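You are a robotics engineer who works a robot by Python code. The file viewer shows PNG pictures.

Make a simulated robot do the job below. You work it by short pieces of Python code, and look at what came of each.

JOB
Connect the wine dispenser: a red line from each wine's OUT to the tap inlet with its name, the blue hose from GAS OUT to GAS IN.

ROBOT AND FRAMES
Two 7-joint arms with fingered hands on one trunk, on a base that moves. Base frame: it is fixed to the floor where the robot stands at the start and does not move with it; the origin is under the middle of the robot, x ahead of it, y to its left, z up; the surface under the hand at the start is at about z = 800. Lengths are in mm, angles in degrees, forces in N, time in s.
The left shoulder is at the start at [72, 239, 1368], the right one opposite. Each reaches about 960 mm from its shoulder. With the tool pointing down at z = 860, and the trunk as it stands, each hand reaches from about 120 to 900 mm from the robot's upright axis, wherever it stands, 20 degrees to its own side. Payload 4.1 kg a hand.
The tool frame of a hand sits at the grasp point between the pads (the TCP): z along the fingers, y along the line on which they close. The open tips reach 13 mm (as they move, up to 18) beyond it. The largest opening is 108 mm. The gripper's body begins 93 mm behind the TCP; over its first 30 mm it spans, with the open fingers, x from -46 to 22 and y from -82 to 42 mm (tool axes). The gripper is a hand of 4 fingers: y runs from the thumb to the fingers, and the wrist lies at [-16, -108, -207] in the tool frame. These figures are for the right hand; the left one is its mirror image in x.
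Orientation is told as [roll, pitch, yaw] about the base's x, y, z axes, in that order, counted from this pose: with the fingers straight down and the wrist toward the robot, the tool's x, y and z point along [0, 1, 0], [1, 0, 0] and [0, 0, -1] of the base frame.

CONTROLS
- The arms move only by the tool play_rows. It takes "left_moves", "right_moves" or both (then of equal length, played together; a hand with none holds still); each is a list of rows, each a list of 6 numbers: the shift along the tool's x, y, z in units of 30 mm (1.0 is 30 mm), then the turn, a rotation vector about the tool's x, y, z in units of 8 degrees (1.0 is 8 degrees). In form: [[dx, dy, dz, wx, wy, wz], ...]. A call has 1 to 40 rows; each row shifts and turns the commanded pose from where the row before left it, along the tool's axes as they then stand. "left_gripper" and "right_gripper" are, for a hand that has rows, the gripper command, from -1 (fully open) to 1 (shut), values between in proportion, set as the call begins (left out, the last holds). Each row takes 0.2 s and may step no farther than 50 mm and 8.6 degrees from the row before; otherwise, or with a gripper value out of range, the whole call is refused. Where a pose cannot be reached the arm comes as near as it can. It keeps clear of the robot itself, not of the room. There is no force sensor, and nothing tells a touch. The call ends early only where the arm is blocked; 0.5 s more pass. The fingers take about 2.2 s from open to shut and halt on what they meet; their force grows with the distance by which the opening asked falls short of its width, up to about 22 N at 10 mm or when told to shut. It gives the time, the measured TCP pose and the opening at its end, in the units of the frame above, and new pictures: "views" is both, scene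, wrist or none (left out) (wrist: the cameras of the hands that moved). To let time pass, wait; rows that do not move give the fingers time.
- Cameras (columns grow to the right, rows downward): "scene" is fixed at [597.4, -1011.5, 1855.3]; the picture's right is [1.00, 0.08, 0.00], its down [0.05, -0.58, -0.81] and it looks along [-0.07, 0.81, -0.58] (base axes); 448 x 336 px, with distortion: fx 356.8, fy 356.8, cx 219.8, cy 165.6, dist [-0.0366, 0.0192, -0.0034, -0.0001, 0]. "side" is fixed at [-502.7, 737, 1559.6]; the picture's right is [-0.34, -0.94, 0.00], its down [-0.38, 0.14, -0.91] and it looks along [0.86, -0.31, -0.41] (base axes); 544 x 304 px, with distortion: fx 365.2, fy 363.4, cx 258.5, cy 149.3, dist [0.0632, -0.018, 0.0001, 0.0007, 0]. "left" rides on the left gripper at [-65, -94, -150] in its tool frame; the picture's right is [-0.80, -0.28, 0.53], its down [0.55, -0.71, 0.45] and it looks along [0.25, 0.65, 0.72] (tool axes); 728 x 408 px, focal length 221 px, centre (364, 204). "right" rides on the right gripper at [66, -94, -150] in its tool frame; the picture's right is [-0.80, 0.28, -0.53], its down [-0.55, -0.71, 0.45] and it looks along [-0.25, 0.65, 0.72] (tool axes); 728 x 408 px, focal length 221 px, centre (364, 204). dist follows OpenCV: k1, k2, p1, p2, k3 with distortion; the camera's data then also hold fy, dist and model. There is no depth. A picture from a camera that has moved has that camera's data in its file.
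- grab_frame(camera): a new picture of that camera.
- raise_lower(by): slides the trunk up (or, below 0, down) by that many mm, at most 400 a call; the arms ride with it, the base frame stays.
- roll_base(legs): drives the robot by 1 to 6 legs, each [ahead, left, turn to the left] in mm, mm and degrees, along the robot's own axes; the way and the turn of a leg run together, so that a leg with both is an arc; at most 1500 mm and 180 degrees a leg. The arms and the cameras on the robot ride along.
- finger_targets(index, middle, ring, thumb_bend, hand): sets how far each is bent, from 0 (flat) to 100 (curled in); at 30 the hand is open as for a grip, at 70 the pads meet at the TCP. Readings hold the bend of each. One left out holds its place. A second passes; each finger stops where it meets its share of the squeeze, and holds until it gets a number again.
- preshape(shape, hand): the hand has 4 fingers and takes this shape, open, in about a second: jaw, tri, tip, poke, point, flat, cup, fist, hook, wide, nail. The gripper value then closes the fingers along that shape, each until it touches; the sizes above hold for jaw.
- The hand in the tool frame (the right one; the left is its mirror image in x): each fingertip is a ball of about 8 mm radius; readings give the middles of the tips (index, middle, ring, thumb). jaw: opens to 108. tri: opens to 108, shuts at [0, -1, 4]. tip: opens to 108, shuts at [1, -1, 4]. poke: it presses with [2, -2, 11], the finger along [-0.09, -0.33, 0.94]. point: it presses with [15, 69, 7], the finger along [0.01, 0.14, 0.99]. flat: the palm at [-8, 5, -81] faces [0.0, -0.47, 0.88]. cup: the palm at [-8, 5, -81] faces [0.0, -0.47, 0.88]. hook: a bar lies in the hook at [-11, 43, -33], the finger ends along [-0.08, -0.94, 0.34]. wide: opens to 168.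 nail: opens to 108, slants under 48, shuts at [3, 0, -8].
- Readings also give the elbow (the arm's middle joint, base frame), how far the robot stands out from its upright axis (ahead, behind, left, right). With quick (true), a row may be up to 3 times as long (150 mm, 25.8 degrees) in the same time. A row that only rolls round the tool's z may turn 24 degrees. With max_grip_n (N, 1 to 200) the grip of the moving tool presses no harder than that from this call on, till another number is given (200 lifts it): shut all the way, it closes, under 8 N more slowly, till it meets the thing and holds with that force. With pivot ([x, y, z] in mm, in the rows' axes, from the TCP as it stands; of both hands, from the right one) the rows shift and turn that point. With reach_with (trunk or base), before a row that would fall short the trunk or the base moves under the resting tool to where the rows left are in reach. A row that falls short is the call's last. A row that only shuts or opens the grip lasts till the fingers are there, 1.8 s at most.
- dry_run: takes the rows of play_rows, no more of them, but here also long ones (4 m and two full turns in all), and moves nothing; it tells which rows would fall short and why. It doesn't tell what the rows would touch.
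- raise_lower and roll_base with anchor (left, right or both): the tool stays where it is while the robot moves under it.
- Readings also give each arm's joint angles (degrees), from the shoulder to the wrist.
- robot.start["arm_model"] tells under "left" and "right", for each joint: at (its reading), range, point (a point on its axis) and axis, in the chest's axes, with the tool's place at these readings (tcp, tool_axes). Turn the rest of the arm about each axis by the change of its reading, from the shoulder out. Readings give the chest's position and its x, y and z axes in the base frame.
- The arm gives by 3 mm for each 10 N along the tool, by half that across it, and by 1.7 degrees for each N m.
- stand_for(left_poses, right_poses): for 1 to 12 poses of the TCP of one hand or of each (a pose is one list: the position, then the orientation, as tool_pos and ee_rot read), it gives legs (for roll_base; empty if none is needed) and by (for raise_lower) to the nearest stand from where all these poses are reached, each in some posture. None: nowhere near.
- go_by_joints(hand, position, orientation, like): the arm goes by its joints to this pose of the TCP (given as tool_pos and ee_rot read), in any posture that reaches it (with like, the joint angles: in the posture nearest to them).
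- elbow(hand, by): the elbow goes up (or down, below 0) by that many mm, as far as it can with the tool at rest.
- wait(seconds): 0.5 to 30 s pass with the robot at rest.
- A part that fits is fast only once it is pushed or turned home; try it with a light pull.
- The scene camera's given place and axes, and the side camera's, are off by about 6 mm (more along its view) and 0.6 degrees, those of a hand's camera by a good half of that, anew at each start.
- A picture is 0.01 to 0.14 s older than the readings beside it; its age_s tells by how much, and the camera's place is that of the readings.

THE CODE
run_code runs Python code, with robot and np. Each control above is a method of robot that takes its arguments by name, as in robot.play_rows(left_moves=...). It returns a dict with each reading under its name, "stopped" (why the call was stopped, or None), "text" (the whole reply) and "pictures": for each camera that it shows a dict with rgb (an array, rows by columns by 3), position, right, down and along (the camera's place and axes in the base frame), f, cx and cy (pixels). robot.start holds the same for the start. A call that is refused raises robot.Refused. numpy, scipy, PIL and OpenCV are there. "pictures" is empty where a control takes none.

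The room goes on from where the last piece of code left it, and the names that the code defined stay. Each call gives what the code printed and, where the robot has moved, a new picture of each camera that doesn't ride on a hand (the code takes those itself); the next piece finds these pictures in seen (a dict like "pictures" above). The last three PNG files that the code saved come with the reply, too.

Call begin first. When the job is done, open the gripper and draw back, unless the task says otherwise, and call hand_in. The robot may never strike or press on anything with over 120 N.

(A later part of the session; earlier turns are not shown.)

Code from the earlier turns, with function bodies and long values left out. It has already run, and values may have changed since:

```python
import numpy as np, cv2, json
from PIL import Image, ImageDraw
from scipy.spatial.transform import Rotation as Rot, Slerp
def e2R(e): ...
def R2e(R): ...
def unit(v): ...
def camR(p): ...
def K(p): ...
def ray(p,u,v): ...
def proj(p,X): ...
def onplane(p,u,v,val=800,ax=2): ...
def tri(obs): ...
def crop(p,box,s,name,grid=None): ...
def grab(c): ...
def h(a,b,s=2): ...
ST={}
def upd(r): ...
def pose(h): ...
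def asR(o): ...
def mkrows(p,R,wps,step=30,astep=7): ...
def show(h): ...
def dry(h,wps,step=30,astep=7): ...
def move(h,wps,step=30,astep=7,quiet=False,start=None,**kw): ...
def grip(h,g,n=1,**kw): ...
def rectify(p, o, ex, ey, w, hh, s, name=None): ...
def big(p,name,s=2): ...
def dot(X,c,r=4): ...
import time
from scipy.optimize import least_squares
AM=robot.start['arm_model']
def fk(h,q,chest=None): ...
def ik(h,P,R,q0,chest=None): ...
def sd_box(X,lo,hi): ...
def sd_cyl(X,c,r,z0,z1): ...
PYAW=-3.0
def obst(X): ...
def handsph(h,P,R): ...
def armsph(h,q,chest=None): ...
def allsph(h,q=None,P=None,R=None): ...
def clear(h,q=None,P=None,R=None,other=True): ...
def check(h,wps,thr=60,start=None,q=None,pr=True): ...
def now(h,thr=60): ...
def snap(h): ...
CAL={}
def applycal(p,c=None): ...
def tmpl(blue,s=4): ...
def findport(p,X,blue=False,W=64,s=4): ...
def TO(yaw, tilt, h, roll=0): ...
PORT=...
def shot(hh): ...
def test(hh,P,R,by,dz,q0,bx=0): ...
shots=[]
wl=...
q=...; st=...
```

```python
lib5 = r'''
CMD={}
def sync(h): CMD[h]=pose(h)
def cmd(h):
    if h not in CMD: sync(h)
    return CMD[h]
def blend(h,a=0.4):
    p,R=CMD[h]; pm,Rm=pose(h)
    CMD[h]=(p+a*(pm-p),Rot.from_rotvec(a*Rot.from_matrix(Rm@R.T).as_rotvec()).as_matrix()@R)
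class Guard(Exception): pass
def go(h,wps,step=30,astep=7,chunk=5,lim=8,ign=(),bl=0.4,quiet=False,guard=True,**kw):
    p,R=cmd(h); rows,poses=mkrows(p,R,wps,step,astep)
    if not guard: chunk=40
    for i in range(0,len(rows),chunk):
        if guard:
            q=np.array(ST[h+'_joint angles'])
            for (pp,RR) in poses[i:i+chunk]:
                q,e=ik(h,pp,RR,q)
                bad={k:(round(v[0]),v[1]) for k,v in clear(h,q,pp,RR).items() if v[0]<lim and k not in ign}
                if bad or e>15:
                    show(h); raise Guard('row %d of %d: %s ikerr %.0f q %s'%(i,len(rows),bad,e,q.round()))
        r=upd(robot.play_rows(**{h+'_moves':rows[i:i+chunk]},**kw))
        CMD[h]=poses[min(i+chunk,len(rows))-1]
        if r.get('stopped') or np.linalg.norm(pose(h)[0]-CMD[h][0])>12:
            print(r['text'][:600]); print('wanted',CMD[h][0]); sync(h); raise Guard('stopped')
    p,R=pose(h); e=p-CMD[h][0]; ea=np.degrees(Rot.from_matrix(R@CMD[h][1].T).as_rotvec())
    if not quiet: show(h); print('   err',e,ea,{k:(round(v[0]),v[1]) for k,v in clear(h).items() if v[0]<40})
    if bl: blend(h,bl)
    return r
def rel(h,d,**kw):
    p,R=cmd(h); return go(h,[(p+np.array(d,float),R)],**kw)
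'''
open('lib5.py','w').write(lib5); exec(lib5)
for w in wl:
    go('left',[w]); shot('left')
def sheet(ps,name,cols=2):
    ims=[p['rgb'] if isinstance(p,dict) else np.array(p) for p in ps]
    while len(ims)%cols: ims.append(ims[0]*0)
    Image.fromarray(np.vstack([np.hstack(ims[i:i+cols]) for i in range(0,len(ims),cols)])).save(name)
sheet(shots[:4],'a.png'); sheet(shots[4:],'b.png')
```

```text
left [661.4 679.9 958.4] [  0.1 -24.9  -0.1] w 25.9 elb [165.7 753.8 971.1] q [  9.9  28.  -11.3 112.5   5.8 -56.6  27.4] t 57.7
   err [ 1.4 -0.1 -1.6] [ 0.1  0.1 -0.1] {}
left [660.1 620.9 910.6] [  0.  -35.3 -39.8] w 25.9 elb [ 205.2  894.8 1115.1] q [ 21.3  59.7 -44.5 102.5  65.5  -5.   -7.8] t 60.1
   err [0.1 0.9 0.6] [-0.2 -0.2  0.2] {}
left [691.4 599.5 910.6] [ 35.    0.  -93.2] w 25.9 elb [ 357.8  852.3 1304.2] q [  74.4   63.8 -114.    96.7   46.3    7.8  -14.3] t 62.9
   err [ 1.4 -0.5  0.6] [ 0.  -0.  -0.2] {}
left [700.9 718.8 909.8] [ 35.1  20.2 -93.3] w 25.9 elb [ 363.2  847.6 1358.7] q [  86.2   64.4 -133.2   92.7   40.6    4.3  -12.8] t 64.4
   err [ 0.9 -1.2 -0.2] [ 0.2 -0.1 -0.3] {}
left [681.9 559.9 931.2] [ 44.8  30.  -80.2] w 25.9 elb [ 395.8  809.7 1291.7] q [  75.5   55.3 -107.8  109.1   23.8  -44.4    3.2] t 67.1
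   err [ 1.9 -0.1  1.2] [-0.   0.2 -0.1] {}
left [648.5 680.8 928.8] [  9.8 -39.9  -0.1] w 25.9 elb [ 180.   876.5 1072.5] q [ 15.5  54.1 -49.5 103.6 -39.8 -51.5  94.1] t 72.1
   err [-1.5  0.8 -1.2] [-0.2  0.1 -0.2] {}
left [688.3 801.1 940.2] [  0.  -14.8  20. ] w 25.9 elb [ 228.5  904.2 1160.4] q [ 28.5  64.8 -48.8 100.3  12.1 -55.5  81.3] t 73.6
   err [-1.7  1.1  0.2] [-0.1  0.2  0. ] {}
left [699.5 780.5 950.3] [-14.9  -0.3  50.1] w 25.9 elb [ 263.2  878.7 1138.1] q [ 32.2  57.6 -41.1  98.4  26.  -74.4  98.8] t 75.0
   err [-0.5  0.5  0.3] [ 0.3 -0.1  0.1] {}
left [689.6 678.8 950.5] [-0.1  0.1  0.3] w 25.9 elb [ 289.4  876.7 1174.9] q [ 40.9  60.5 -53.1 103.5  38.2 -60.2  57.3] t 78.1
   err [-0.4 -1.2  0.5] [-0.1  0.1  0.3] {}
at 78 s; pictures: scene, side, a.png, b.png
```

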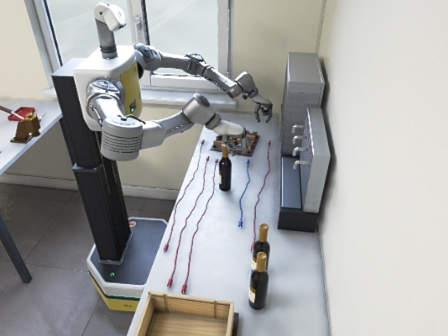

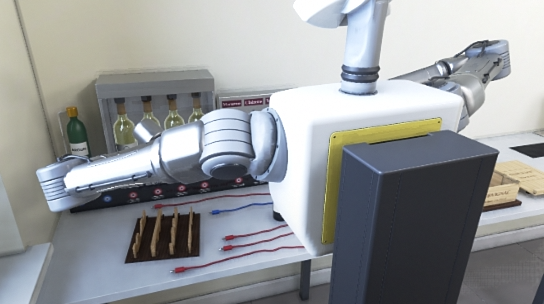

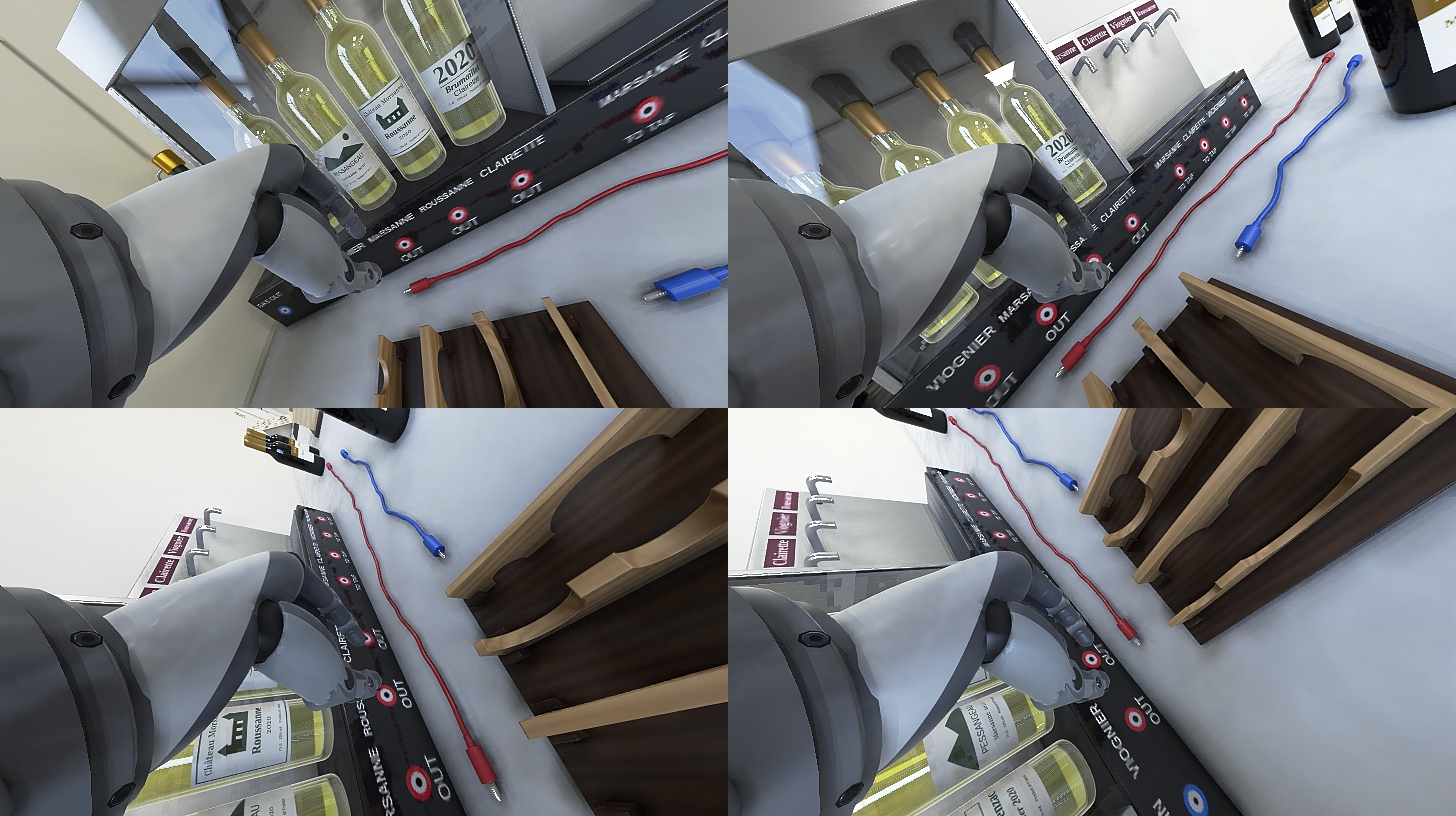

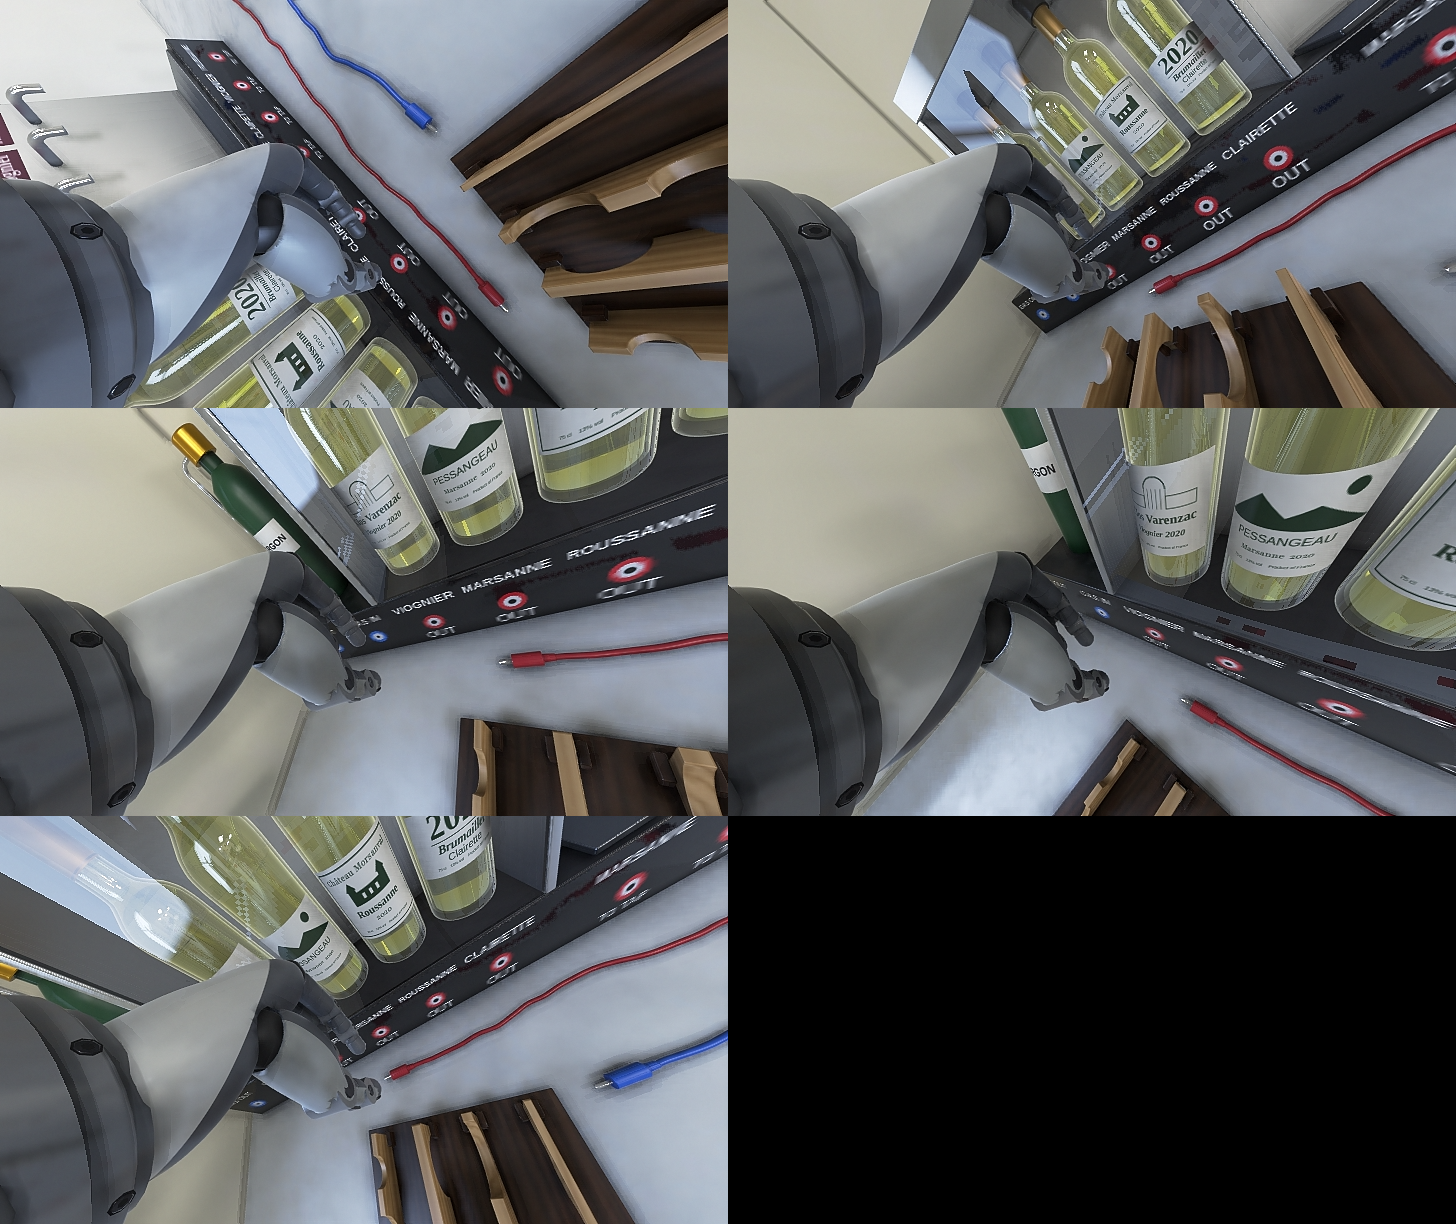

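```python
go('left',[([640,720,1050],[0,-10,0])])
grip('right',0.5)
wr=[([660,40,960],[0,-20,0]),([670,60,900],[0,-35,35]),([690,100,890],TO(-3,35,'right')),([700,180,900],TO(-3,35,'right',-20)),([690,100,920],TO(-15,45,'right',-30)),([650,50,900],[-10,-40,0]),([690,20,920],[0,-15,-20]),([700,60,930],[15,0,-40]),([670,80,900],[0,0,0])]
st=None;q=None
for w in wr:
    b,me,q=check('right',[w],start=st,q=q); st=(np.array(w[0],float),asR(w[1]))
```

```text
left [ 639.6  720.1 1050.9] [  0.2 -10.1  -0.1] w 25.9 elb [ 218.6  935.  1238.1] q [ 33.4  76.4 -44.8 120.9  34.  -57.1  64.3] t 79.9
   err [-0.4  0.1  0.9] [ 0.2 -0.1 -0.1] {}
right n 7 ikerr 0.0 q [ 51.  70. -85. 112.  -3. -49. 103.] elb [ 283. -215. 1241.] {}
right n 6 ikerr 0.0 q [ 18.  50. -37.  82. -39.  13.  89.] elb [ 196. -172. 1064.] {}
right n 9 ikerr 0.0 q [ 44.  56. -64.  77. -68.  26.  80.] elb [ 307. -170. 1162.] {}
right n 3 ikerr 0.0 q [  64.   48.  -78.   80. -110.   38.  127.] elb [ 397.  -97. 1222.] {'plinth': (59, 12, 2)}
right n 3 ikerr 0.0 q [  64.   54.  -77.   91. -133.   49.  146.] elb [ 379. -130. 1241.] {}
right n 15 ikerr 0.0 q [   2.   -1.   17.  103. -164.   28.  155.] elb [107. 101. 917.] {}
right n 5 ikerr 54.9 q [  30.  -23.   62.  100. -164.   52.  128.] elb [244. 243. 986.] {}
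right n 4 ikerr 85.1 q [  24.   -8.   45.   96. -164.   68.  172.] elb [241. 149. 958.] {}
right n 7 ikerr 76.0 q [  23.   13.   14.   93. -164.   81.  172.] elb [254.  26. 971.] {'plinth': (48, 10, 6)}
at 81 s; pictures: scene, side
```

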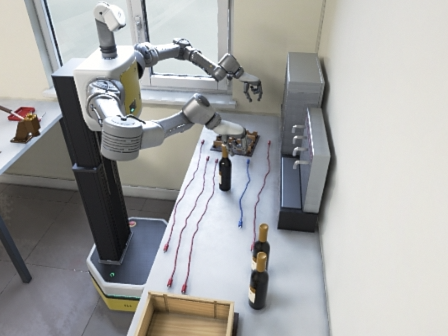

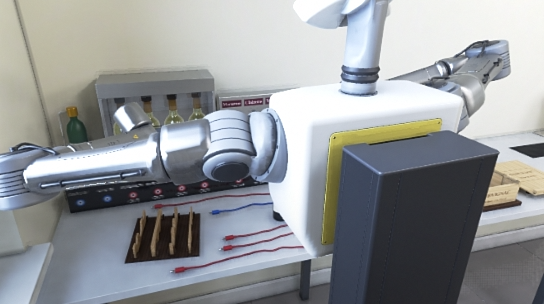

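```python
upd(robot.elbow(hand='left',by=-110)); show('left')
wr=[wr[0],wr[6],wr[7],wr[8],wr[5],wr[1],wr[2],wr[3],wr[4]]
st=None;q=None
for w in wr:
    b,me,q=check('right',[w],start=st,q=q); st=(np.array(w[0],float),asR(w[1]))
for w in wr[:8]:
    go('right',[w]); shot('right')
sheet(shots[9:13],'a.png'); sheet(shots[13:],'b.png')
```

```text
left [ 639.2  721.7 1049.5] [  0. -10.   0.] w 25.9 elb [ 210.1  906.7 1140.8] q [ 22.6  61.6 -23.5 120.3  34.3 -69.4  48.1] t 81.7
right n 7 ikerr 0.0 q [ 51.  70. -85. 112.  -4. -49. 103.] elb [ 283. -215. 1241.] {}
right n 3 ikerr 0.0 q [ 53.  61. -85. 104.   9. -65. 108.] elb [ 323. -177. 1210.] {}
right n 4 ikerr 0.0 q [ 54.  57. -77. 103.  28. -69. 119.] elb [ 339. -160. 1202.] {}
right n 7 ikerr 0.0 q [ 59.  60. -88. 104.  29. -51.  85.] elb [ 343. -166. 1231.] {'plinth': (48, 10, 6)}
right n 6 ikerr 0.0 q [ 37.  57. -83. 101. -38. -66. 114.] elb [ 269. -182. 1134.] {'plinth': (57, 10, 0)}
right n 7 ikerr 22.4 q [ 54.  67. -94.  84. -90. -24. 172.] elb [ 301. -201. 1235.] {}
right n 9 ikerr 21.5 q [  94.   43. -147.   76. -108.  -29.  172.] elb [ 439.  -38. 1368.] {}
right n 3 ikerr 0.0 q [ 103.   29. -147.   78. -101.   -4.  171.] elb [ 461.   70. 1401.] {'plinth': (59, 12, 2)}
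right n 3 ikerr 7.8 q [  89.   49. -114.   91. -132.   34.  172.] elb [ 426.  -68. 1353.] {}
right [658.5  40.7 958.9] [  0.2 -19.9   0.1] w 26.6 elb [ 277.1 -215.2 1239. ] q [ 50.5  71.2 -84.4 113.1  -3.5 -49.3 103. ] t 84.7
   err [-1.5  0.7 -1.1] [0.2 0.1 0.2] {}
right [688.9  19.8 920.1] [ -0.1 -15.  -19.9] w 26.6 elb [ 314.9 -178.9 1211.1] q [ 52.3  61.6 -84.2 104.7   8.7 -65.2 107.2] t 85.9
   err [-1.1 -0.2  0.1] [-0.1  0.   0.1] {}
right [699.8  60.6 930. ] [ 15.    0.3 -40.1] w 26.6 elb [ 335.4 -160.6 1208.6] q [ 53.9  58.1 -76.8 104.1  28.  -69.  119.5] t 87.2
   err [-0.2  0.6  0. ] [ 0.2  0.2 -0.1] {}
right [671.   79.6 899.5] [-0.1 -0.2  0.1] w 26.6 elb [ 335.5 -169.  1232. ] q [ 58.2  60.7 -87.3 104.5  27.8 -50.6  85.2] t 89.5
   err [ 1.  -0.4 -0.5] [-0.1 -0.2  0.1] {}
right [649.9  48.7 899.5] [-10.  -40.1  -0.2] w 26.6 elb [ 260.  -183.  1132.7] q [ 35.8  58.1 -81.2 101.2 -38.4 -65.8 113.4] t 91.6
   err [-0.1 -1.3 -0.5] [-0.  -0.1 -0.2] {}
right [664.3  56.1 900.3] [ -3.6 -36.1  25.2] w 26.6 elb [ 257.8 -211.4 1187.4] q [ 39.3  66.7 -76.4  87.7 -77.9 -22.5 153.1] t 93.1
Traceback (most recent call last):
  File "code17", line 8, in <module>
    go('right',[w]); shot('right')
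    ~~^^^^^^^^^^^^^
Guard: row 5 of 7: {} ikerr 22 q [ 54.  67. -94.  85. -90. -24. 172.]
at 93 s; pictures: scene, side
```

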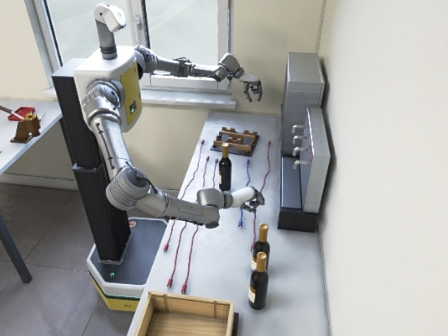

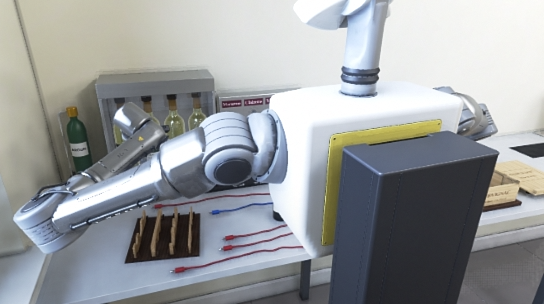

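```python
lib6 = r'''
_AX={h:np.array([unit(a) for a in AM[h]['axis']]) for h in AM}; _PT={h:np.array(AM[h]['point'],float) for h in AM}
def _rod(a,t):
    Kx=np.array([[0,-a[2],a[1]],[a[2],0,-a[0]],[-a[1],a[0],0]]); return np.eye(3)+np.sin(t)*Kx+(1-np.cos(t))*Kx@Kx
def fk2(h,q,chest=None):
    m=AM[h]; cp,cA=(np.array(ST['chest position']),np.array(ST['chest axes']).T) if chest is None else chest
    R=cA; t=cp; pts=[]; ax=[]
    for i in range(7):
        a=_AX[h][i]; p=_PT[h][i]; pts.append(R@p+t); ax.append(R@a)
        Ri=_rod(a,np.radians(q[i]-m['at'][i])); t=R@(p-Ri@p)+t; R=R@Ri
    pts.append(R@np.array(m['tcp'])+t)
    return np.array(pts),R@np.array(m['tool_axes']).T,np.array(ax)
def fk(h,q,chest=None): return fk2(h,q,chest)[:2]
def ik(h,P,R,q0,chest=None,it=25):
    rg=np.array(AM[h]['range']); q=np.array(q0,float)
    for k in range(it):
        p,T,ax=fk2(h,q,chest)
        e=np.r_[P-p[-1],200*cv2.Rodrigues(R@T.T)[0][:,0]]
        if np.linalg.norm(e)<0.3: break
        J=np.r_[np.cross(ax,p[-1]-p[:7]).T,200*ax.T]
        free=np.ones(7,bool)
        for _ in range(3):
            Jf=J*free; dq=np.degrees(Jf.T@np.linalg.solve(Jf@Jf.T+25*np.eye(6),e))
            hit=((q+dq<rg[:,0])|(q+dq>rg[:,1]))&free&((q<=rg[:,0]+1e-6)|(q>=rg[:,1]-1e-6))
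            if not hit.any(): break
            free&=~hit
        m=np.abs(dq).max()
        if m>8: dq*=8/m
        q=np.clip(q+dq,rg[:,0],rg[:,1])
    return q,np.linalg.norm(e)
def evalpath(h,wps,start=None,q=None,ign=()):
    p,R=cmd(h) if start is None else start
    _,poses=mkrows(p,R,wps,30,7); q=np.array(ST[h+'_joint angles'] if q is None else q); rg=np.array(AM[h]['range'])
    me=0; mm=1e9; cl=1e9; sp=0; ck=None
    for i,(p,R) in enumerate(poses):
        q1,e=ik(h,p,R,q); me=max(me,e); sp=max(sp,np.abs(q1-q).max()); q=q1
        if i>1 or len(poses)<3: mm=min(mm,np.minimum(q-rg[:,0],rg[:,1]-q).min())
        for k,v in clear(h,q,p,R).items():
            if k not in ign and v[0]<cl: cl=v[0]; ck=(k,v[1],i)
    return dict(err=me,marg=mm,clear=cl,ck=ck,speed=sp,q=q,n=len(poses),endm=np.minimum(q-rg[:,0],rg[:,1]-q).min(),elb=fk(h,q)[0][3])
def plan(h,P,R,mid=None,tries=14,ign=('table',),seed=0,amp=45,pr=True):
    p0,Ra=cmd(h); R=asR(R); P=np.array(P,float); rng=np.random.default_rng(seed)
    Rm=Ra@Rot.from_rotvec(Rot.from_matrix(Ra.T@R).as_rotvec()/2).as_matrix()
    pm=(p0+P)/2 if mid is None else np.array(mid,float); res=[]
    for t in range(tries):
        d=np.zeros(3) if t==0 else unit(rng.normal(size=3))*np.radians(amp)*rng.uniform(.4,1)
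        w=[(pm,Rot.from_rotvec(d).as_matrix()@Rm),(P,R)]
        e=evalpath(h,w,ign=ign)
        s=-3*e['err']+min(e['marg'],25)+min(e['endm'],40)*.7+2*min(e['clear'],35)-max(0,e['speed']-14)*1.5-e['n']*.3
        res.append((s,w,e))
        if t==0 and e['err']<1 and e['marg']>20 and e['endm']>25 and e['clear']>35 and e['speed']<18: break
    s,w,e=max(res,key=lambda r:r[0])
    if pr: print('plan',h,{k:(np.round(v) if k!='ck' else v) for k,v in e.items()})
    return w
'''
open('lib6.py','w').write(lib6); exec(lib6)
shot('right')
t0=time.time()
go('right',[([670,60,920],[0,-15,0])])
w=plan('right',[690,100,890],TO(-3,35,'right'),mid=[660,80,930]); print(time.time()-t0)
go('right',w); shot('right')
go('right',plan('right',[700,180,900],TO(-3,35,'right',-20))); shot('right')
go('right',plan('right',[690,120,900],TO(-10,30,'right',10))); shot('right')
sheet(shots[9:13],'a.png'); sheet(shots[13:],'b.png')
```

```text
right [670.1  60.2 919.8] [  0.1 -15.    0.3] w 26.6 elb [ 319.4 -189.6 1257.4] q [ 61.3  66.2 -99.3 107.3  -0.7 -47.  110.2] t 94.6
   err [ 0.1  0.2 -0.2] [0.1 0.  0.3] {}
plan right {'err': np.float64(0.0), 'marg': np.float64(39.0), 'clear': np.float64(67.0), 'ck': ('plinth', 12, 13), 'speed': np.float64(6.0), 'q': array([ 54.,  60., -84.,  80., -44.,  15.,  66.]), 'n': np.int64(14), 'endm': np.float64(63.0), 'elb': array([ 328., -174., 1208.])}
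1.5010085105895996
right [690.9  99.5 891.9] [-35.    0.2  87. ] w 26.6 elb [ 323.8 -172.2 1213.1] q [ 54.8  61.4 -85.2  81.5 -42.4  14.8  65.4] t 98.7
   err [ 0.9 -0.5  1.9] [-0.2  0.   0. ] {}
plan right {'err': np.float64(0.0), 'marg': np.float64(7.0), 'clear': np.float64(59.0), 'ck': ('plinth', 12, 8), 'speed': np.float64(10.0), 'q': array([  97.,   38., -140.,   81.,  -58.,   -1.,  116.]), 'n': np.int64(9), 'endm': np.float64(7.0), 'elb': array([ 453.,    4., 1373.])}
right [699.6 179.9 899.1] [-34.9  20.1  86.9] w 26.6 elb [ 449.3    9.3 1378. ] q [  98.2   38.  -141.4   82.3  -56.8   -2.4  115.7] t 102.3
   err [-0.4 -0.1 -0.9] [-0.1  0.1 -0.1] {}
plan right {'err': np.float64(0.0), 'marg': np.float64(42.0), 'clear': np.float64(61.0), 'ck': ('plinth', 12, 0), 'speed': np.float64(13.0), 'q': array([ 47.,  59., -73.,  80., -45.,  17.,  74.]), 'n': np.int64(6), 'endm': np.float64(64.0), 'elb': array([ 314., -173., 1175.])}
right [689.2 120.6 900.2] [-30.1 -10.4  80.1] w 26.9 elb [ 311.7 -172.4 1175.2] q [ 46.9  59.1 -72.9  80.9 -44.   17.   73.2] t 104.5
   err [-0.8  0.6  0.2] [ 0.4 -0.2  0.1] {}
at 104 s; pictures: scene, side, a.png, b.png
```

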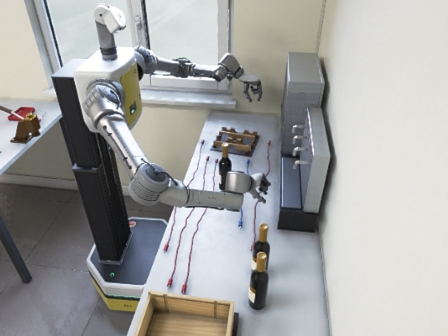

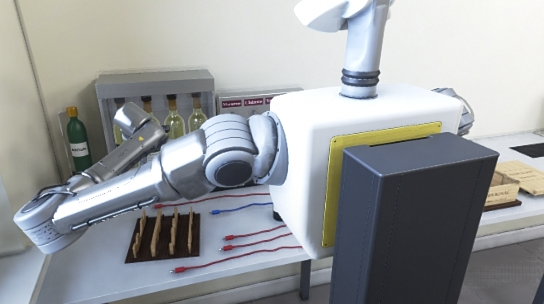

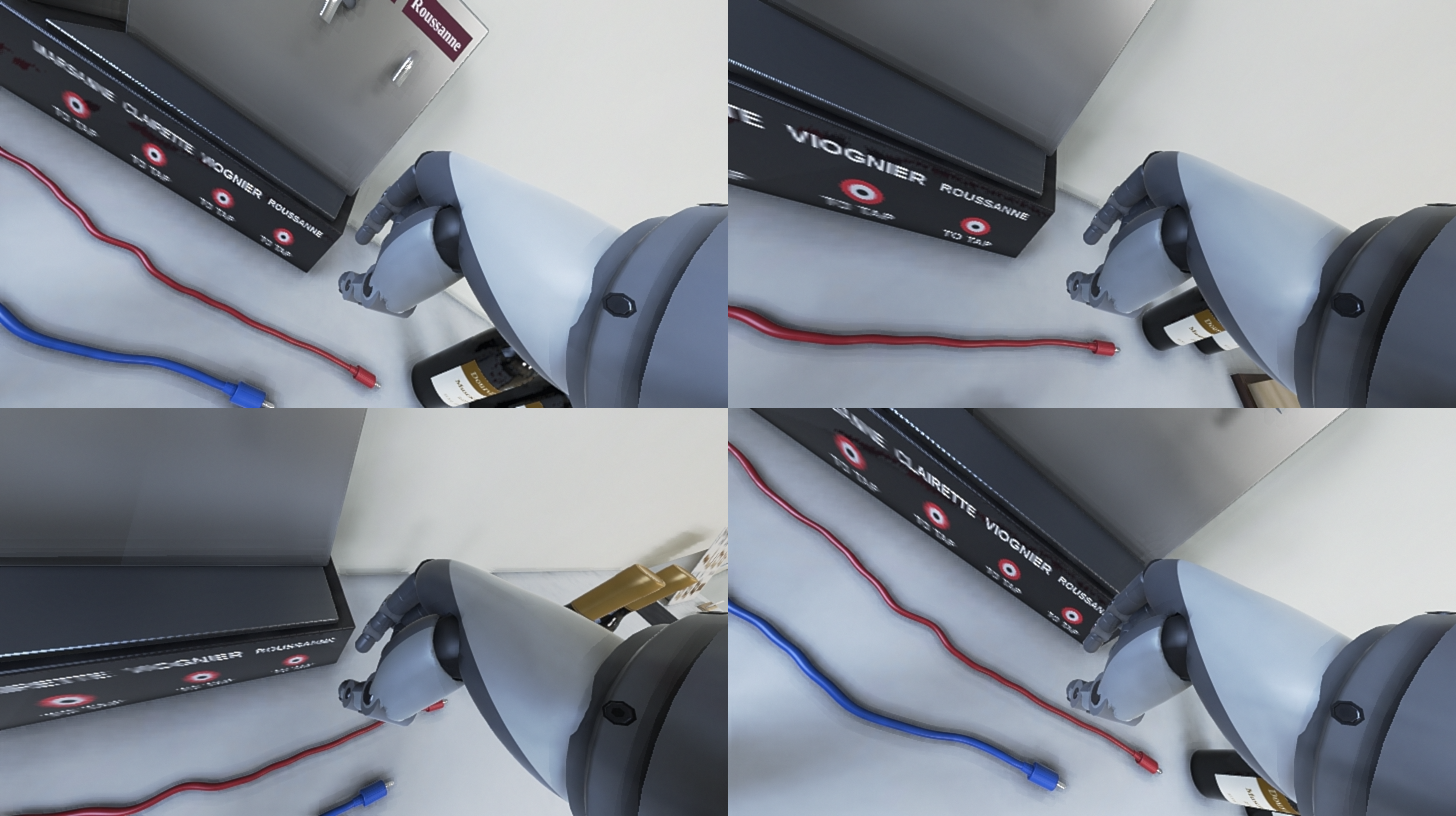

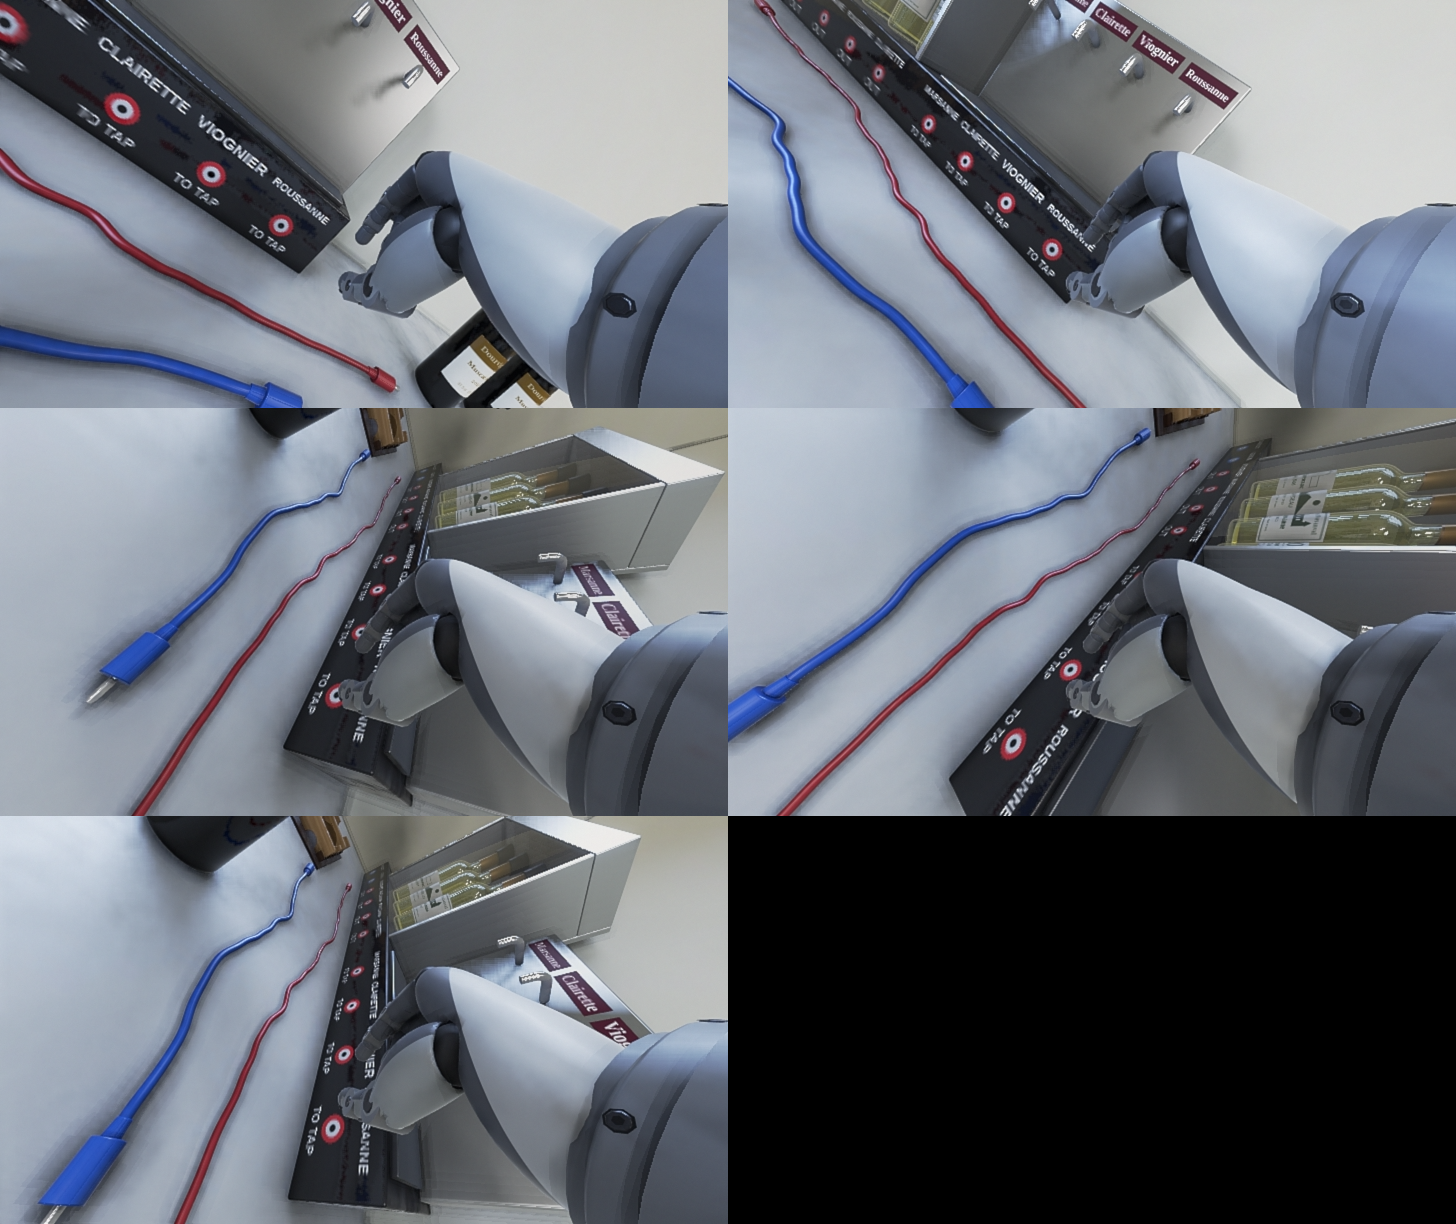

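```python
lib7 = r'''
def detect(shots,W=70,thr=0.72):
    obs=[]
    for k,p in enumerate(shots):
        for i,X in enumerate(PORT):
            if np.linalg.norm(X-p['position'])>560: continue
            r=findport(p,X,i>=8,W)
            if r and r[1]>thr: obs.append((k,i,r[0],r[1]))
    return obs
def ports_of(v):
    d=Rot.from_euler('z',v[2],degrees=True).apply([0,1,0]); n=Rot.from_euler('z',v[2],degrees=True).apply([1,0,0])
    return np.array([750,93,0.])+n*v[0]+np.outer(v[3:13],d)+np.array([0,0,1.])*v[1]
def campose(p,c,e=None):
    M=camR(p['nom']); pos=p['nom']['position']+M@c[:3]; M=M@cv2.Rodrigues(np.radians(c[3:6]))[0]
    if e is not None:
        E=cv2.Rodrigues(np.radians(e[3:6]))[0]; pos=p['P']+e[:3]+E@(pos-p['P']); M=E@M
    return pos,M,p['f0']*(1+c[6]/100)
def bundle(shots,obs):
    n=len(shots)
    x0=np.r_[np.zeros(14),0,838,PYAW,(PORT[:,1]-93)/np.cos(np.radians(PYAW)),np.zeros(6*n)]
    def f(x):
        Pp=ports_of(x[14:27]); cs=[campose(p,x[:7] if p['h']=='left' else x[7:14],x[27+6*k:33+6*k]) for k,p in enumerate(shots)]
        r=[]
        for k,i,uv,sc in obs:
            pos,M,ff=cs[k]; c=(Pp[i]-pos)@M; r+=list((c[:2]/c[2]*ff+[364,204]-uv)/0.35)
        pri=np.r_[x[:14]/np.tile([5,5,5,1,1,1,1],2),(x[27:].reshape(-1,6)/[.8,.8,.8,.17,.17,.17]).ravel()]
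        return np.r_[r,pri]
    s=least_squares(f,x0,loss='soft_l1',f_scale=2); return s
'''
open('lib7.py','w').write(lib7); exec(lib7)
for it in range(2):
    obs=detect(shots,80 if it==0 else 50); print(len(obs))
    s=bundle(shots,obs); x=s.x
    res=s.fun[:2*len(obs)].reshape(-1,2)*.35
    print('rms',np.sqrt((res**2).mean()),'med',np.median(np.abs(res)),'big',[(o[0],o[1],round(o[3],2),r.round(1)) for o,r in zip(obs,res) if np.abs(r).max()>1.2])
    CAL['left']=x[:7].copy(); CAL['right']=x[7:14].copy(); PYAW=x[16]; PORT=ports_of(x[14:27])
    for p in shots: applycal(p)
    np.set_printoptions(precision=2); print(CAL,PYAW,np.diff(x[17:27])); print(PORT); print(x[27:].reshape(-1,6).std(0))
    sd=np.sqrt(np.diag(np.linalg.inv(s.jac.T@s.jac))); print(sd[:27]); np.set_printoptions(precision=1)
print([sum(o[1]==i for o in obs) for i in range(10)])
```

```text
74
rms 0.05268619634297638 med 0.03752033520974862 big []
{'left': array([ 2.88,  0.15,  0.34, -0.12,  0.36,  0.25, -0.2 ]), 'right': array([ 3.74, -5.47,  3.36, -0.2 ,  0.21,  0.09,  0.32])} -3.622166336312216 [ 90.02  90.04  90.06 139.72  89.94  90.13  90.16  90.13  89.58]
[[750.63  92.67 840.28]
 [756.32 182.51 840.28]
 [762.   272.37 840.28]
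 [767.69 362.24 840.28]
 [776.52 501.68 840.28]
 [782.2  591.45 840.28]
 [787.9  681.4  840.28]
 [793.59 771.38 840.28]
 [799.29 861.33 840.28]
 [804.95 950.73 840.28]]
[0.34 0.46 0.21 0.04 0.03 0.05]
[0.91 1.13 1.63 0.18 0.14 0.1  0.48 0.89 1.39 1.77 0.21 0.13 0.12 0.55 0.65 0.76 0.08 0.45 0.55 0.72 0.82 0.61 0.48 0.42 0.57 0.98 1.72]
75
rms 0.05336415681761937 med 0.03374458381621537 big []
{'left': array([ 2.86, -0.01,  0.18, -0.14,  0.37,  0.25, -0.14]), 'right': array([ 3.71, -5.45,  3.41, -0.19,  0.21,  0.09,  0.32])} -3.6179820997358116 [ 90.01  90.03  90.04 139.73  89.92  90.12  90.16  89.96  89.75]
[[750.64  92.68 840.26]
 [756.32 182.51 840.26]
 [762.01 272.36 840.26]
 [767.69 362.22 840.26]
 [776.51 501.68 840.26]
 [782.18 591.42 840.26]
 [787.87 681.36 840.26]
 [793.56 771.35 840.26]
 [799.23 861.13 840.26]
 [804.9  950.7  840.26]]
[0.34 0.46 0.21 0.04 0.03 0.05]
[0.91 1.1  1.62 0.17 0.14 0.1  0.48 0.89 1.39 1.77 0.21 0.13 0.12 0.55 0.65 0.75 0.08 0.45 0.55 0.72 0.82 0.61 0.48 0.41 0.57 0.89 1.72]
[9, 10, 10, 10, 8, 8, 9, 5, 3, 3]
at 104 s; pictures: none, as the robot has not moved
```

```python
def around(p,X,r=40,s=6,name=None):
    u=proj(p,X); x0=int(round(u[0]))-r; y0=int(round(u[1]))-r
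    return crop(p,(x0,y0,x0+2*r,y0+2*r),s,name,grid=10),(x0,y0,s)
ims=[around(shots[k],[597,43,809],45,6)[0] for k in [12,15,17]]+[around(shots[k],[737,694,809],45,6)[0] for k in [2,6,7]]
sheet(ims,'a.png',3)
ims=[]
for p in [shots[17],shots[8]]:
    im,(x0,y0,s_)=around(p,p['P'],50,8); d=ImageDraw.Draw(im)
    for t in ST[p['h']+'_fingertips']:
        X=p['P']+p['R']@np.array(t); u=(proj(p,X)-[x0,y0]+.5)*s_; r=8*p['f']/np.linalg.norm(X-p['position'])*s_
        d.ellipse([u[0]-r,u[1]-r,u[0]+r,u[1]+r],outline='lime')
    ims.append(im)
sheet(ims,'b.png',2)
```

```text
at 104 s; pictures: a.png, b.png
```

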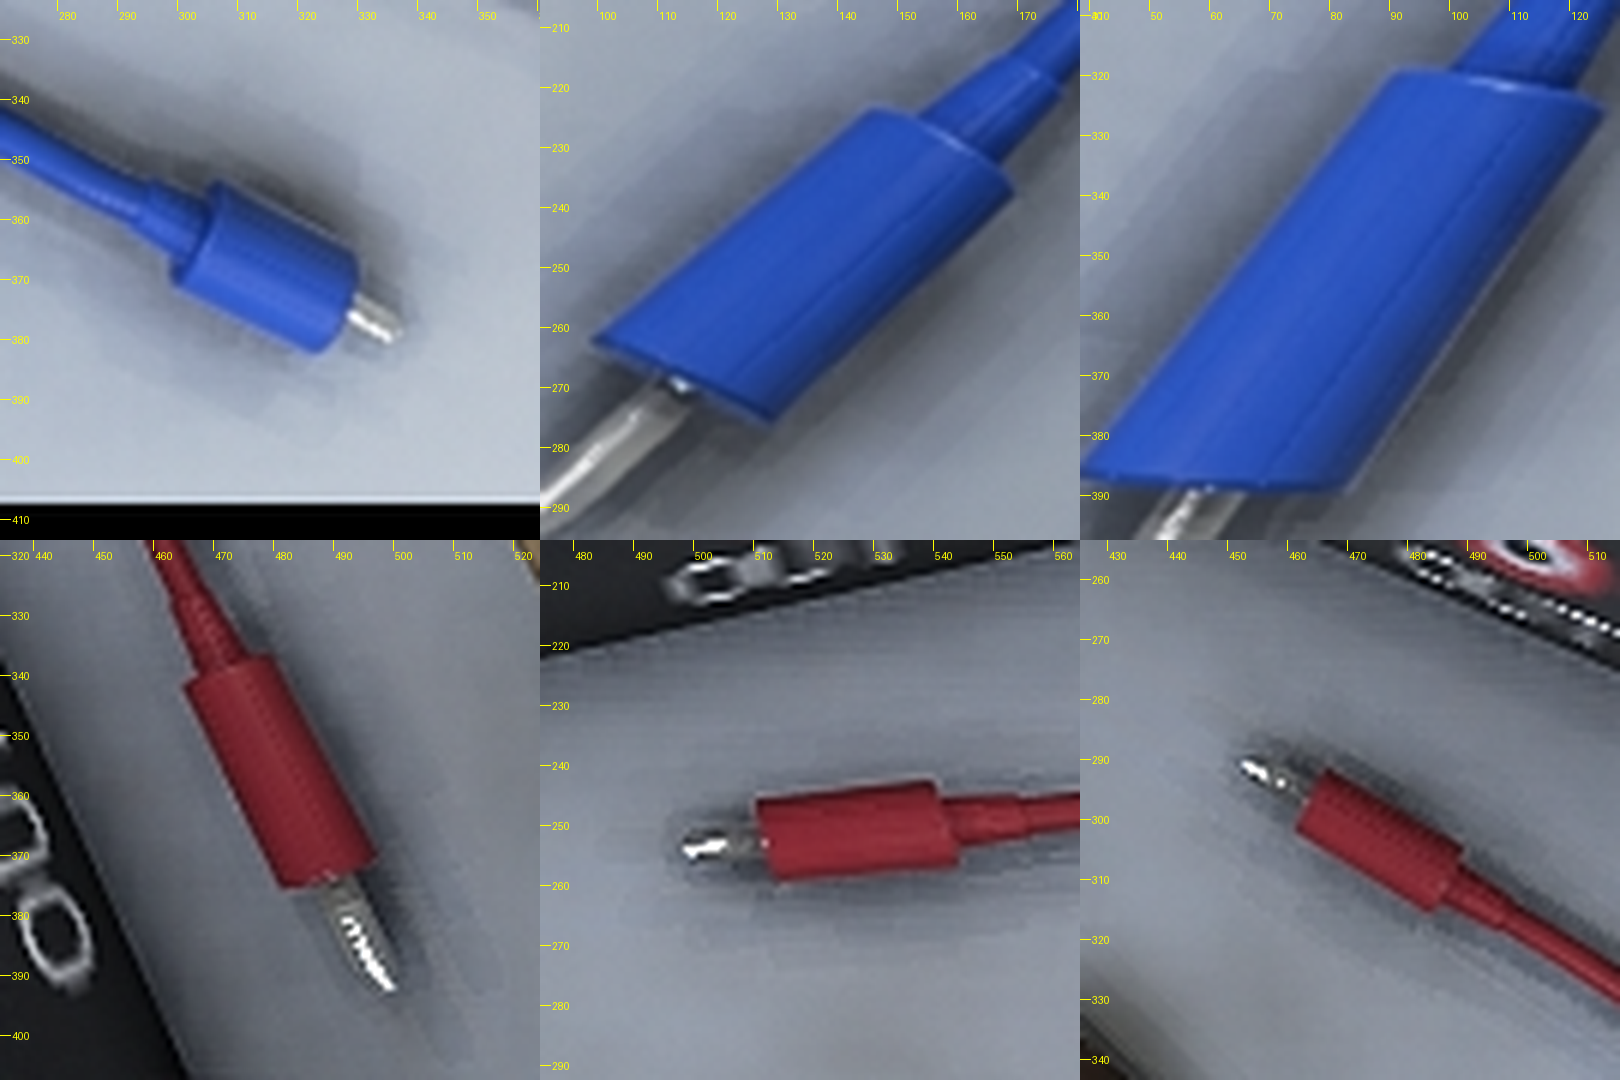

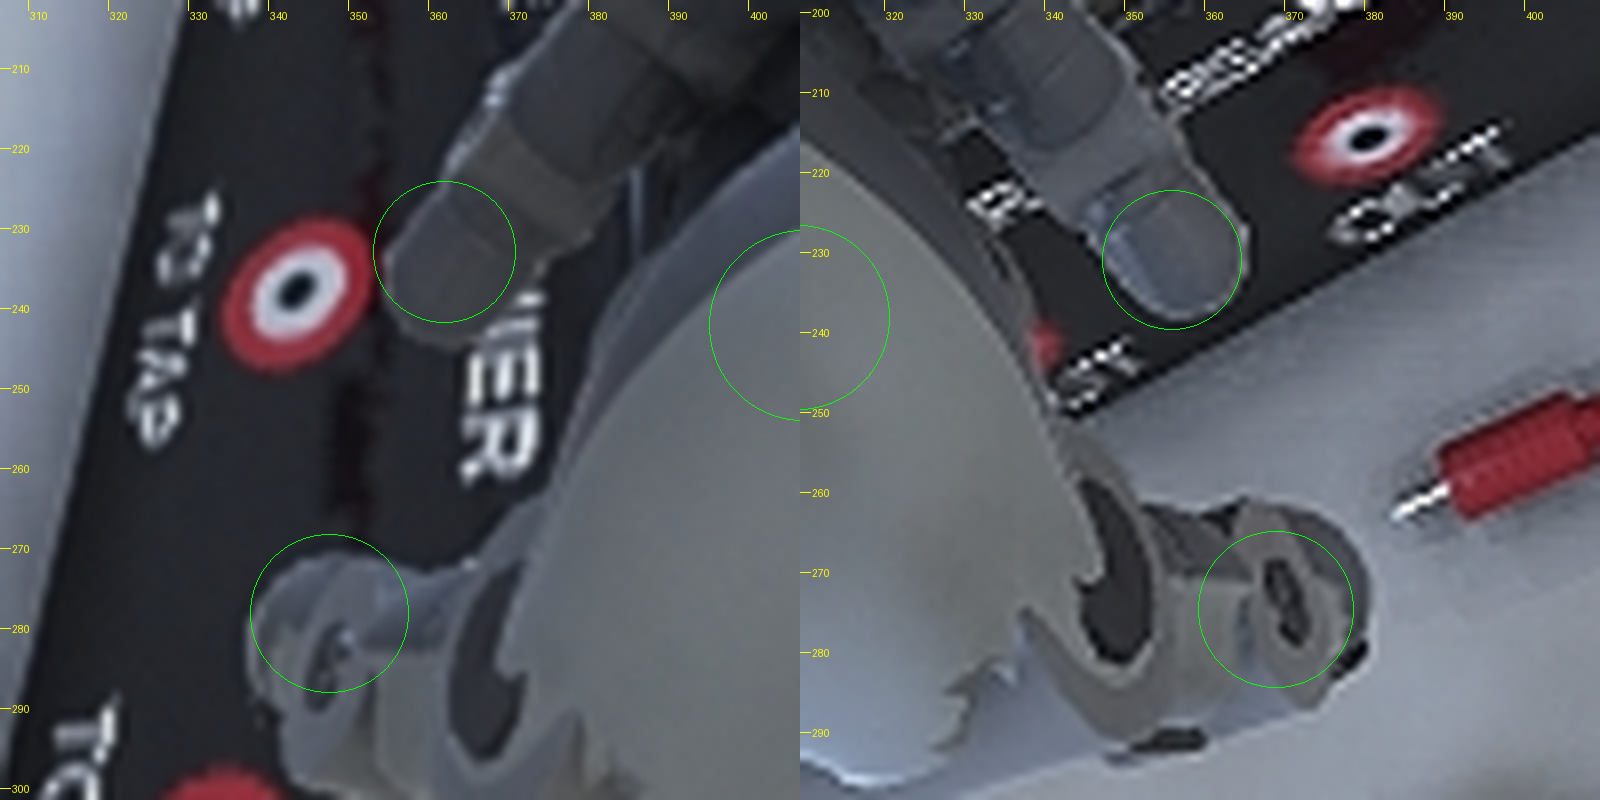

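```python
lib8 = r'''
def colness(rgb,blue):
    a=rgb.astype(np.float32)
    return (a[...,2]-a[...,0]-25)*0.8 if blue else a[...,0]-(a[...,1]+a[...,2])/2+5
def edgepts(p,X,blue,rad=32,thr=42):
    c=(X-p['position'])@camR(p)
    if c[2]<20: return np.zeros((0,2))
    u=proj(p,X); r=int(min(120,rad*p['f']/c[2]*np.linalg.norm(c)/c[2]))+3
    x0,y0=max(0,int(u[0])-r),max(0,int(u[1])-r); x1,y1=min(728,int(u[0])+r),min(408,int(u[1])+r)
    if x1-x0<6 or y1-y0<6: return np.zeros((0,2))
    m=colness(p['rgb'][y0:y1,x0:x1],blue); S=6
    m=cv2.resize(cv2.GaussianBlur(m,(0,0),.5),None,fx=S,fy=S,interpolation=cv2.INTER_CUBIC)
    cs,_=cv2.findContours((m>thr).astype(np.uint8),cv2.RETR_EXTERNAL,cv2.CHAIN_APPROX_NONE)
    cs=[k[::4,0] for k in cs if len(k)>40]
    if not cs: return np.zeros((0,2))
    q=np.vstack(cs).astype(float); ok=(q[:,0]>S)&(q[:,1]>S)&(q[:,0]<m.shape[1]-S)&(q[:,1]<m.shape[0]-S)
    return (q[ok]+.5)/S-.5+[x0,y0]
def dirv(yaw,pit): 
    y,t=np.radians([yaw,pit]); return np.array([np.cos(y)*np.cos(t),np.sin(y)*np.cos(t),np.sin(t)])
def yp(d): return np.degrees([np.arctan2(d[1],d[0]),np.arcsin(d[2]/np.linalg.norm(d))])
_th=np.linspace(0,2*np.pi,40,endpoint=False)
def pj(p,X):
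    c=(X-p['position'])@np.array([p['right'],p['down'],p['along']]).T; return c[...,:2]/c[...,2:]*p['f']+[p['cx'],p['cy']]
def hull(p,C,d,s0,r0,s1,r1):
    a=unit(np.cross(d,[0.01,0.02,1])); b=np.cross(d,a); ring=np.outer(np.cos(_th),a)+np.outer(np.sin(_th),b)
    u=pj(p,np.r_[C+d*s0+ring*r0,C+d*s1+ring*r1])
    return u[cv2.convexHull(u.astype(np.float32),returnPoints=False)[:,0]]
def sdpoly(H,q):
    e=np.roll(H,-1,0)-H; n=np.c_[e[:,1],-e[:,0]]; n/=np.linalg.norm(n,axis=1)[:,None]+1e-9
    if ((H.mean(0)-H)*n).sum()>0: n=-n
    return (q@n.T-(H*n).sum(1)).max(1)
DIM={False:[7.5,30,15],True:[9.,30,15]}
def fitplug(ps,C,d,blue,dims=False,z=None,prior=None,name=None,extra=None,pr=True,masks=None):
    D0=DIM[blue]; x=np.r_[C,yp(d),D0[:2]]; x00=x.copy()
    for sc in [6,2.5,1,.5]:
        E=[]
        for k,p in enumerate(ps):
            q=edgepts(p,x[:3],blue); d=dirv(*x[3:5])
            if len(q):
                sb=sdpoly(hull(p,x[:3],d,-x[6]/2,x[5],x[6]/2,x[5]),q); sr=sdpoly(hull(p,x[:3],d,-x[6]/2-1,5.5,-x[6]/2-40,6),q)
                keep=(np.abs(sb)<sc*2.2+.5)&((sr>0.5)|(sb<-.7*sc))
                if masks and masks[k] is not None: keep&=masks[k](q)
                q=q[keep]
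            E.append(q)
        def f(x):
            d=dirv(*x[3:5]); r=[sdpoly(hull(p,x[:3],d,-x[6]/2,x[5],x[6]/2,x[5]),q)/sc for p,q in zip(ps,E) if len(q)]
            r=np.concatenate(r) if r else np.zeros(0); r=np.sign(r)*np.sqrt(np.log1p(r*r*2))
            pri=list((x[5:]-D0[:2])*(0.2 if dims else np.array([25,25])))+list((x[:5]-x00[:5])*(.02 if prior is None else np.array(prior)))
            if z is not None: pri+=[(x[2]-z)*8,x[4]*8]
            if extra: pri+=list(extra(x[:3],d))
            return np.r_[r,pri]
        s=least_squares(f,x,diff_step=None,x_scale=[1,1,1,3,3,.5,1]); x=s.x
    C=x[:3]; d=dirv(*x[3:5])
    if pr: print('plug',C.round(1),'yaw/pitch',x[3:5].round(1),'r,l',x[5:].round(2),'n',[len(q) for q in E],'med',[round(float(np.median(np.abs(sdpoly(hull(p,C,d,-x[6]/2,x[5],x[6]/2,x[5]),q)))),2) for p,q in zip(ps,E) if len(q)])
    if name: overlay(ps,C,d,blue,name,dim=[x[5],x[6],D0[2]],E=E)
    return C,d
def overlay(ps,C,d,blue,name,dim=None,E=None,pts=(),r=40):
    rb,lb,lp=DIM[blue] if dim is None else dim; ims=[]; S=int(720/(2*r)) if len(ps)<=4 else 6
    for k,p in enumerate(ps):
        im,(x0,y0,s)=around(p,C+d*8,r,S); dr=ImageDraw.Draw(im)
        T=lambda u:[tuple(v) for v in (np.atleast_2d(u)-[x0,y0]+.5)*s]
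        for H,c in [(hull(p,C,d,-lb/2,rb,lb/2,rb),'lime'),(hull(p,C,d,lb/2,2.5,lb/2+lp,1),'yellow')]:
            dr.line(T(np.r_[H,H[:1]]),fill=c)
        if E is not None:
            for u in T(E[k]) if len(E[k]) else []: dr.point(u,fill='white')
        for X in pts:
            u=T(pj(p,np.array(X)))[0]; dr.ellipse([u[0]-3,u[1]-3,u[0]+3,u[1]+3],outline='cyan')
        ims.append(im)
    sheet(ims,name,min(len(ims),2) if len(ps)<=4 else 3)
'''
open('lib8.py','w').write(lib8); exec(lib8)
for k,p in enumerate(shots):
    pos,M,ff=campose(p,CAL[p['h']],x[27+6*k:33+6*k]); p['position']=pos; p['right'],p['down'],p['along']=M.T
Cb,db=fitplug([shots[k] for k in [9,11,12,15,17,10][:5]],np.array([598,44,809.]),dirv(-95,0),True,dims=True,name='a.png')
Cr,dr_=fitplug([shots[k] for k in [0,1,2,4,6,7]],np.array([737,694,808.]),dirv(80,0),False,dims=True,name='b.png')
Cr2,dr2=fitplug([shots[k] for k in [9,10,12,13]],np.array([652,-83,808.]),dirv(-95,0),False,dims=True,name='c.png')
```

```text
plug [596.   44.2 811.6] yaw/pitch [-90.3  -9.7] r,l [ 6.3 24.6] n [27, 54, 93, 188, 279] med [0.59, 0.99, 0.45, 0.33, 0.14]
plug [733.3 689.4 808.4] yaw/pitch [81.8 -2.1] r,l [ 6.5 24.9] n [61, 81, 126, 77, 108, 83] med [0.09, 0.14, 0.08, 0.19, 0.19, 0.12]
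plug [648.5 -81.9 807.7] yaw/pitch [-95.9  -0.8] r,l [ 6.5 22.3] n [68, 69, 67, 78] med [0.34, 0.13, 0.38, 0.1]
at 104 s; pictures: a.png, b.png, c.png
```

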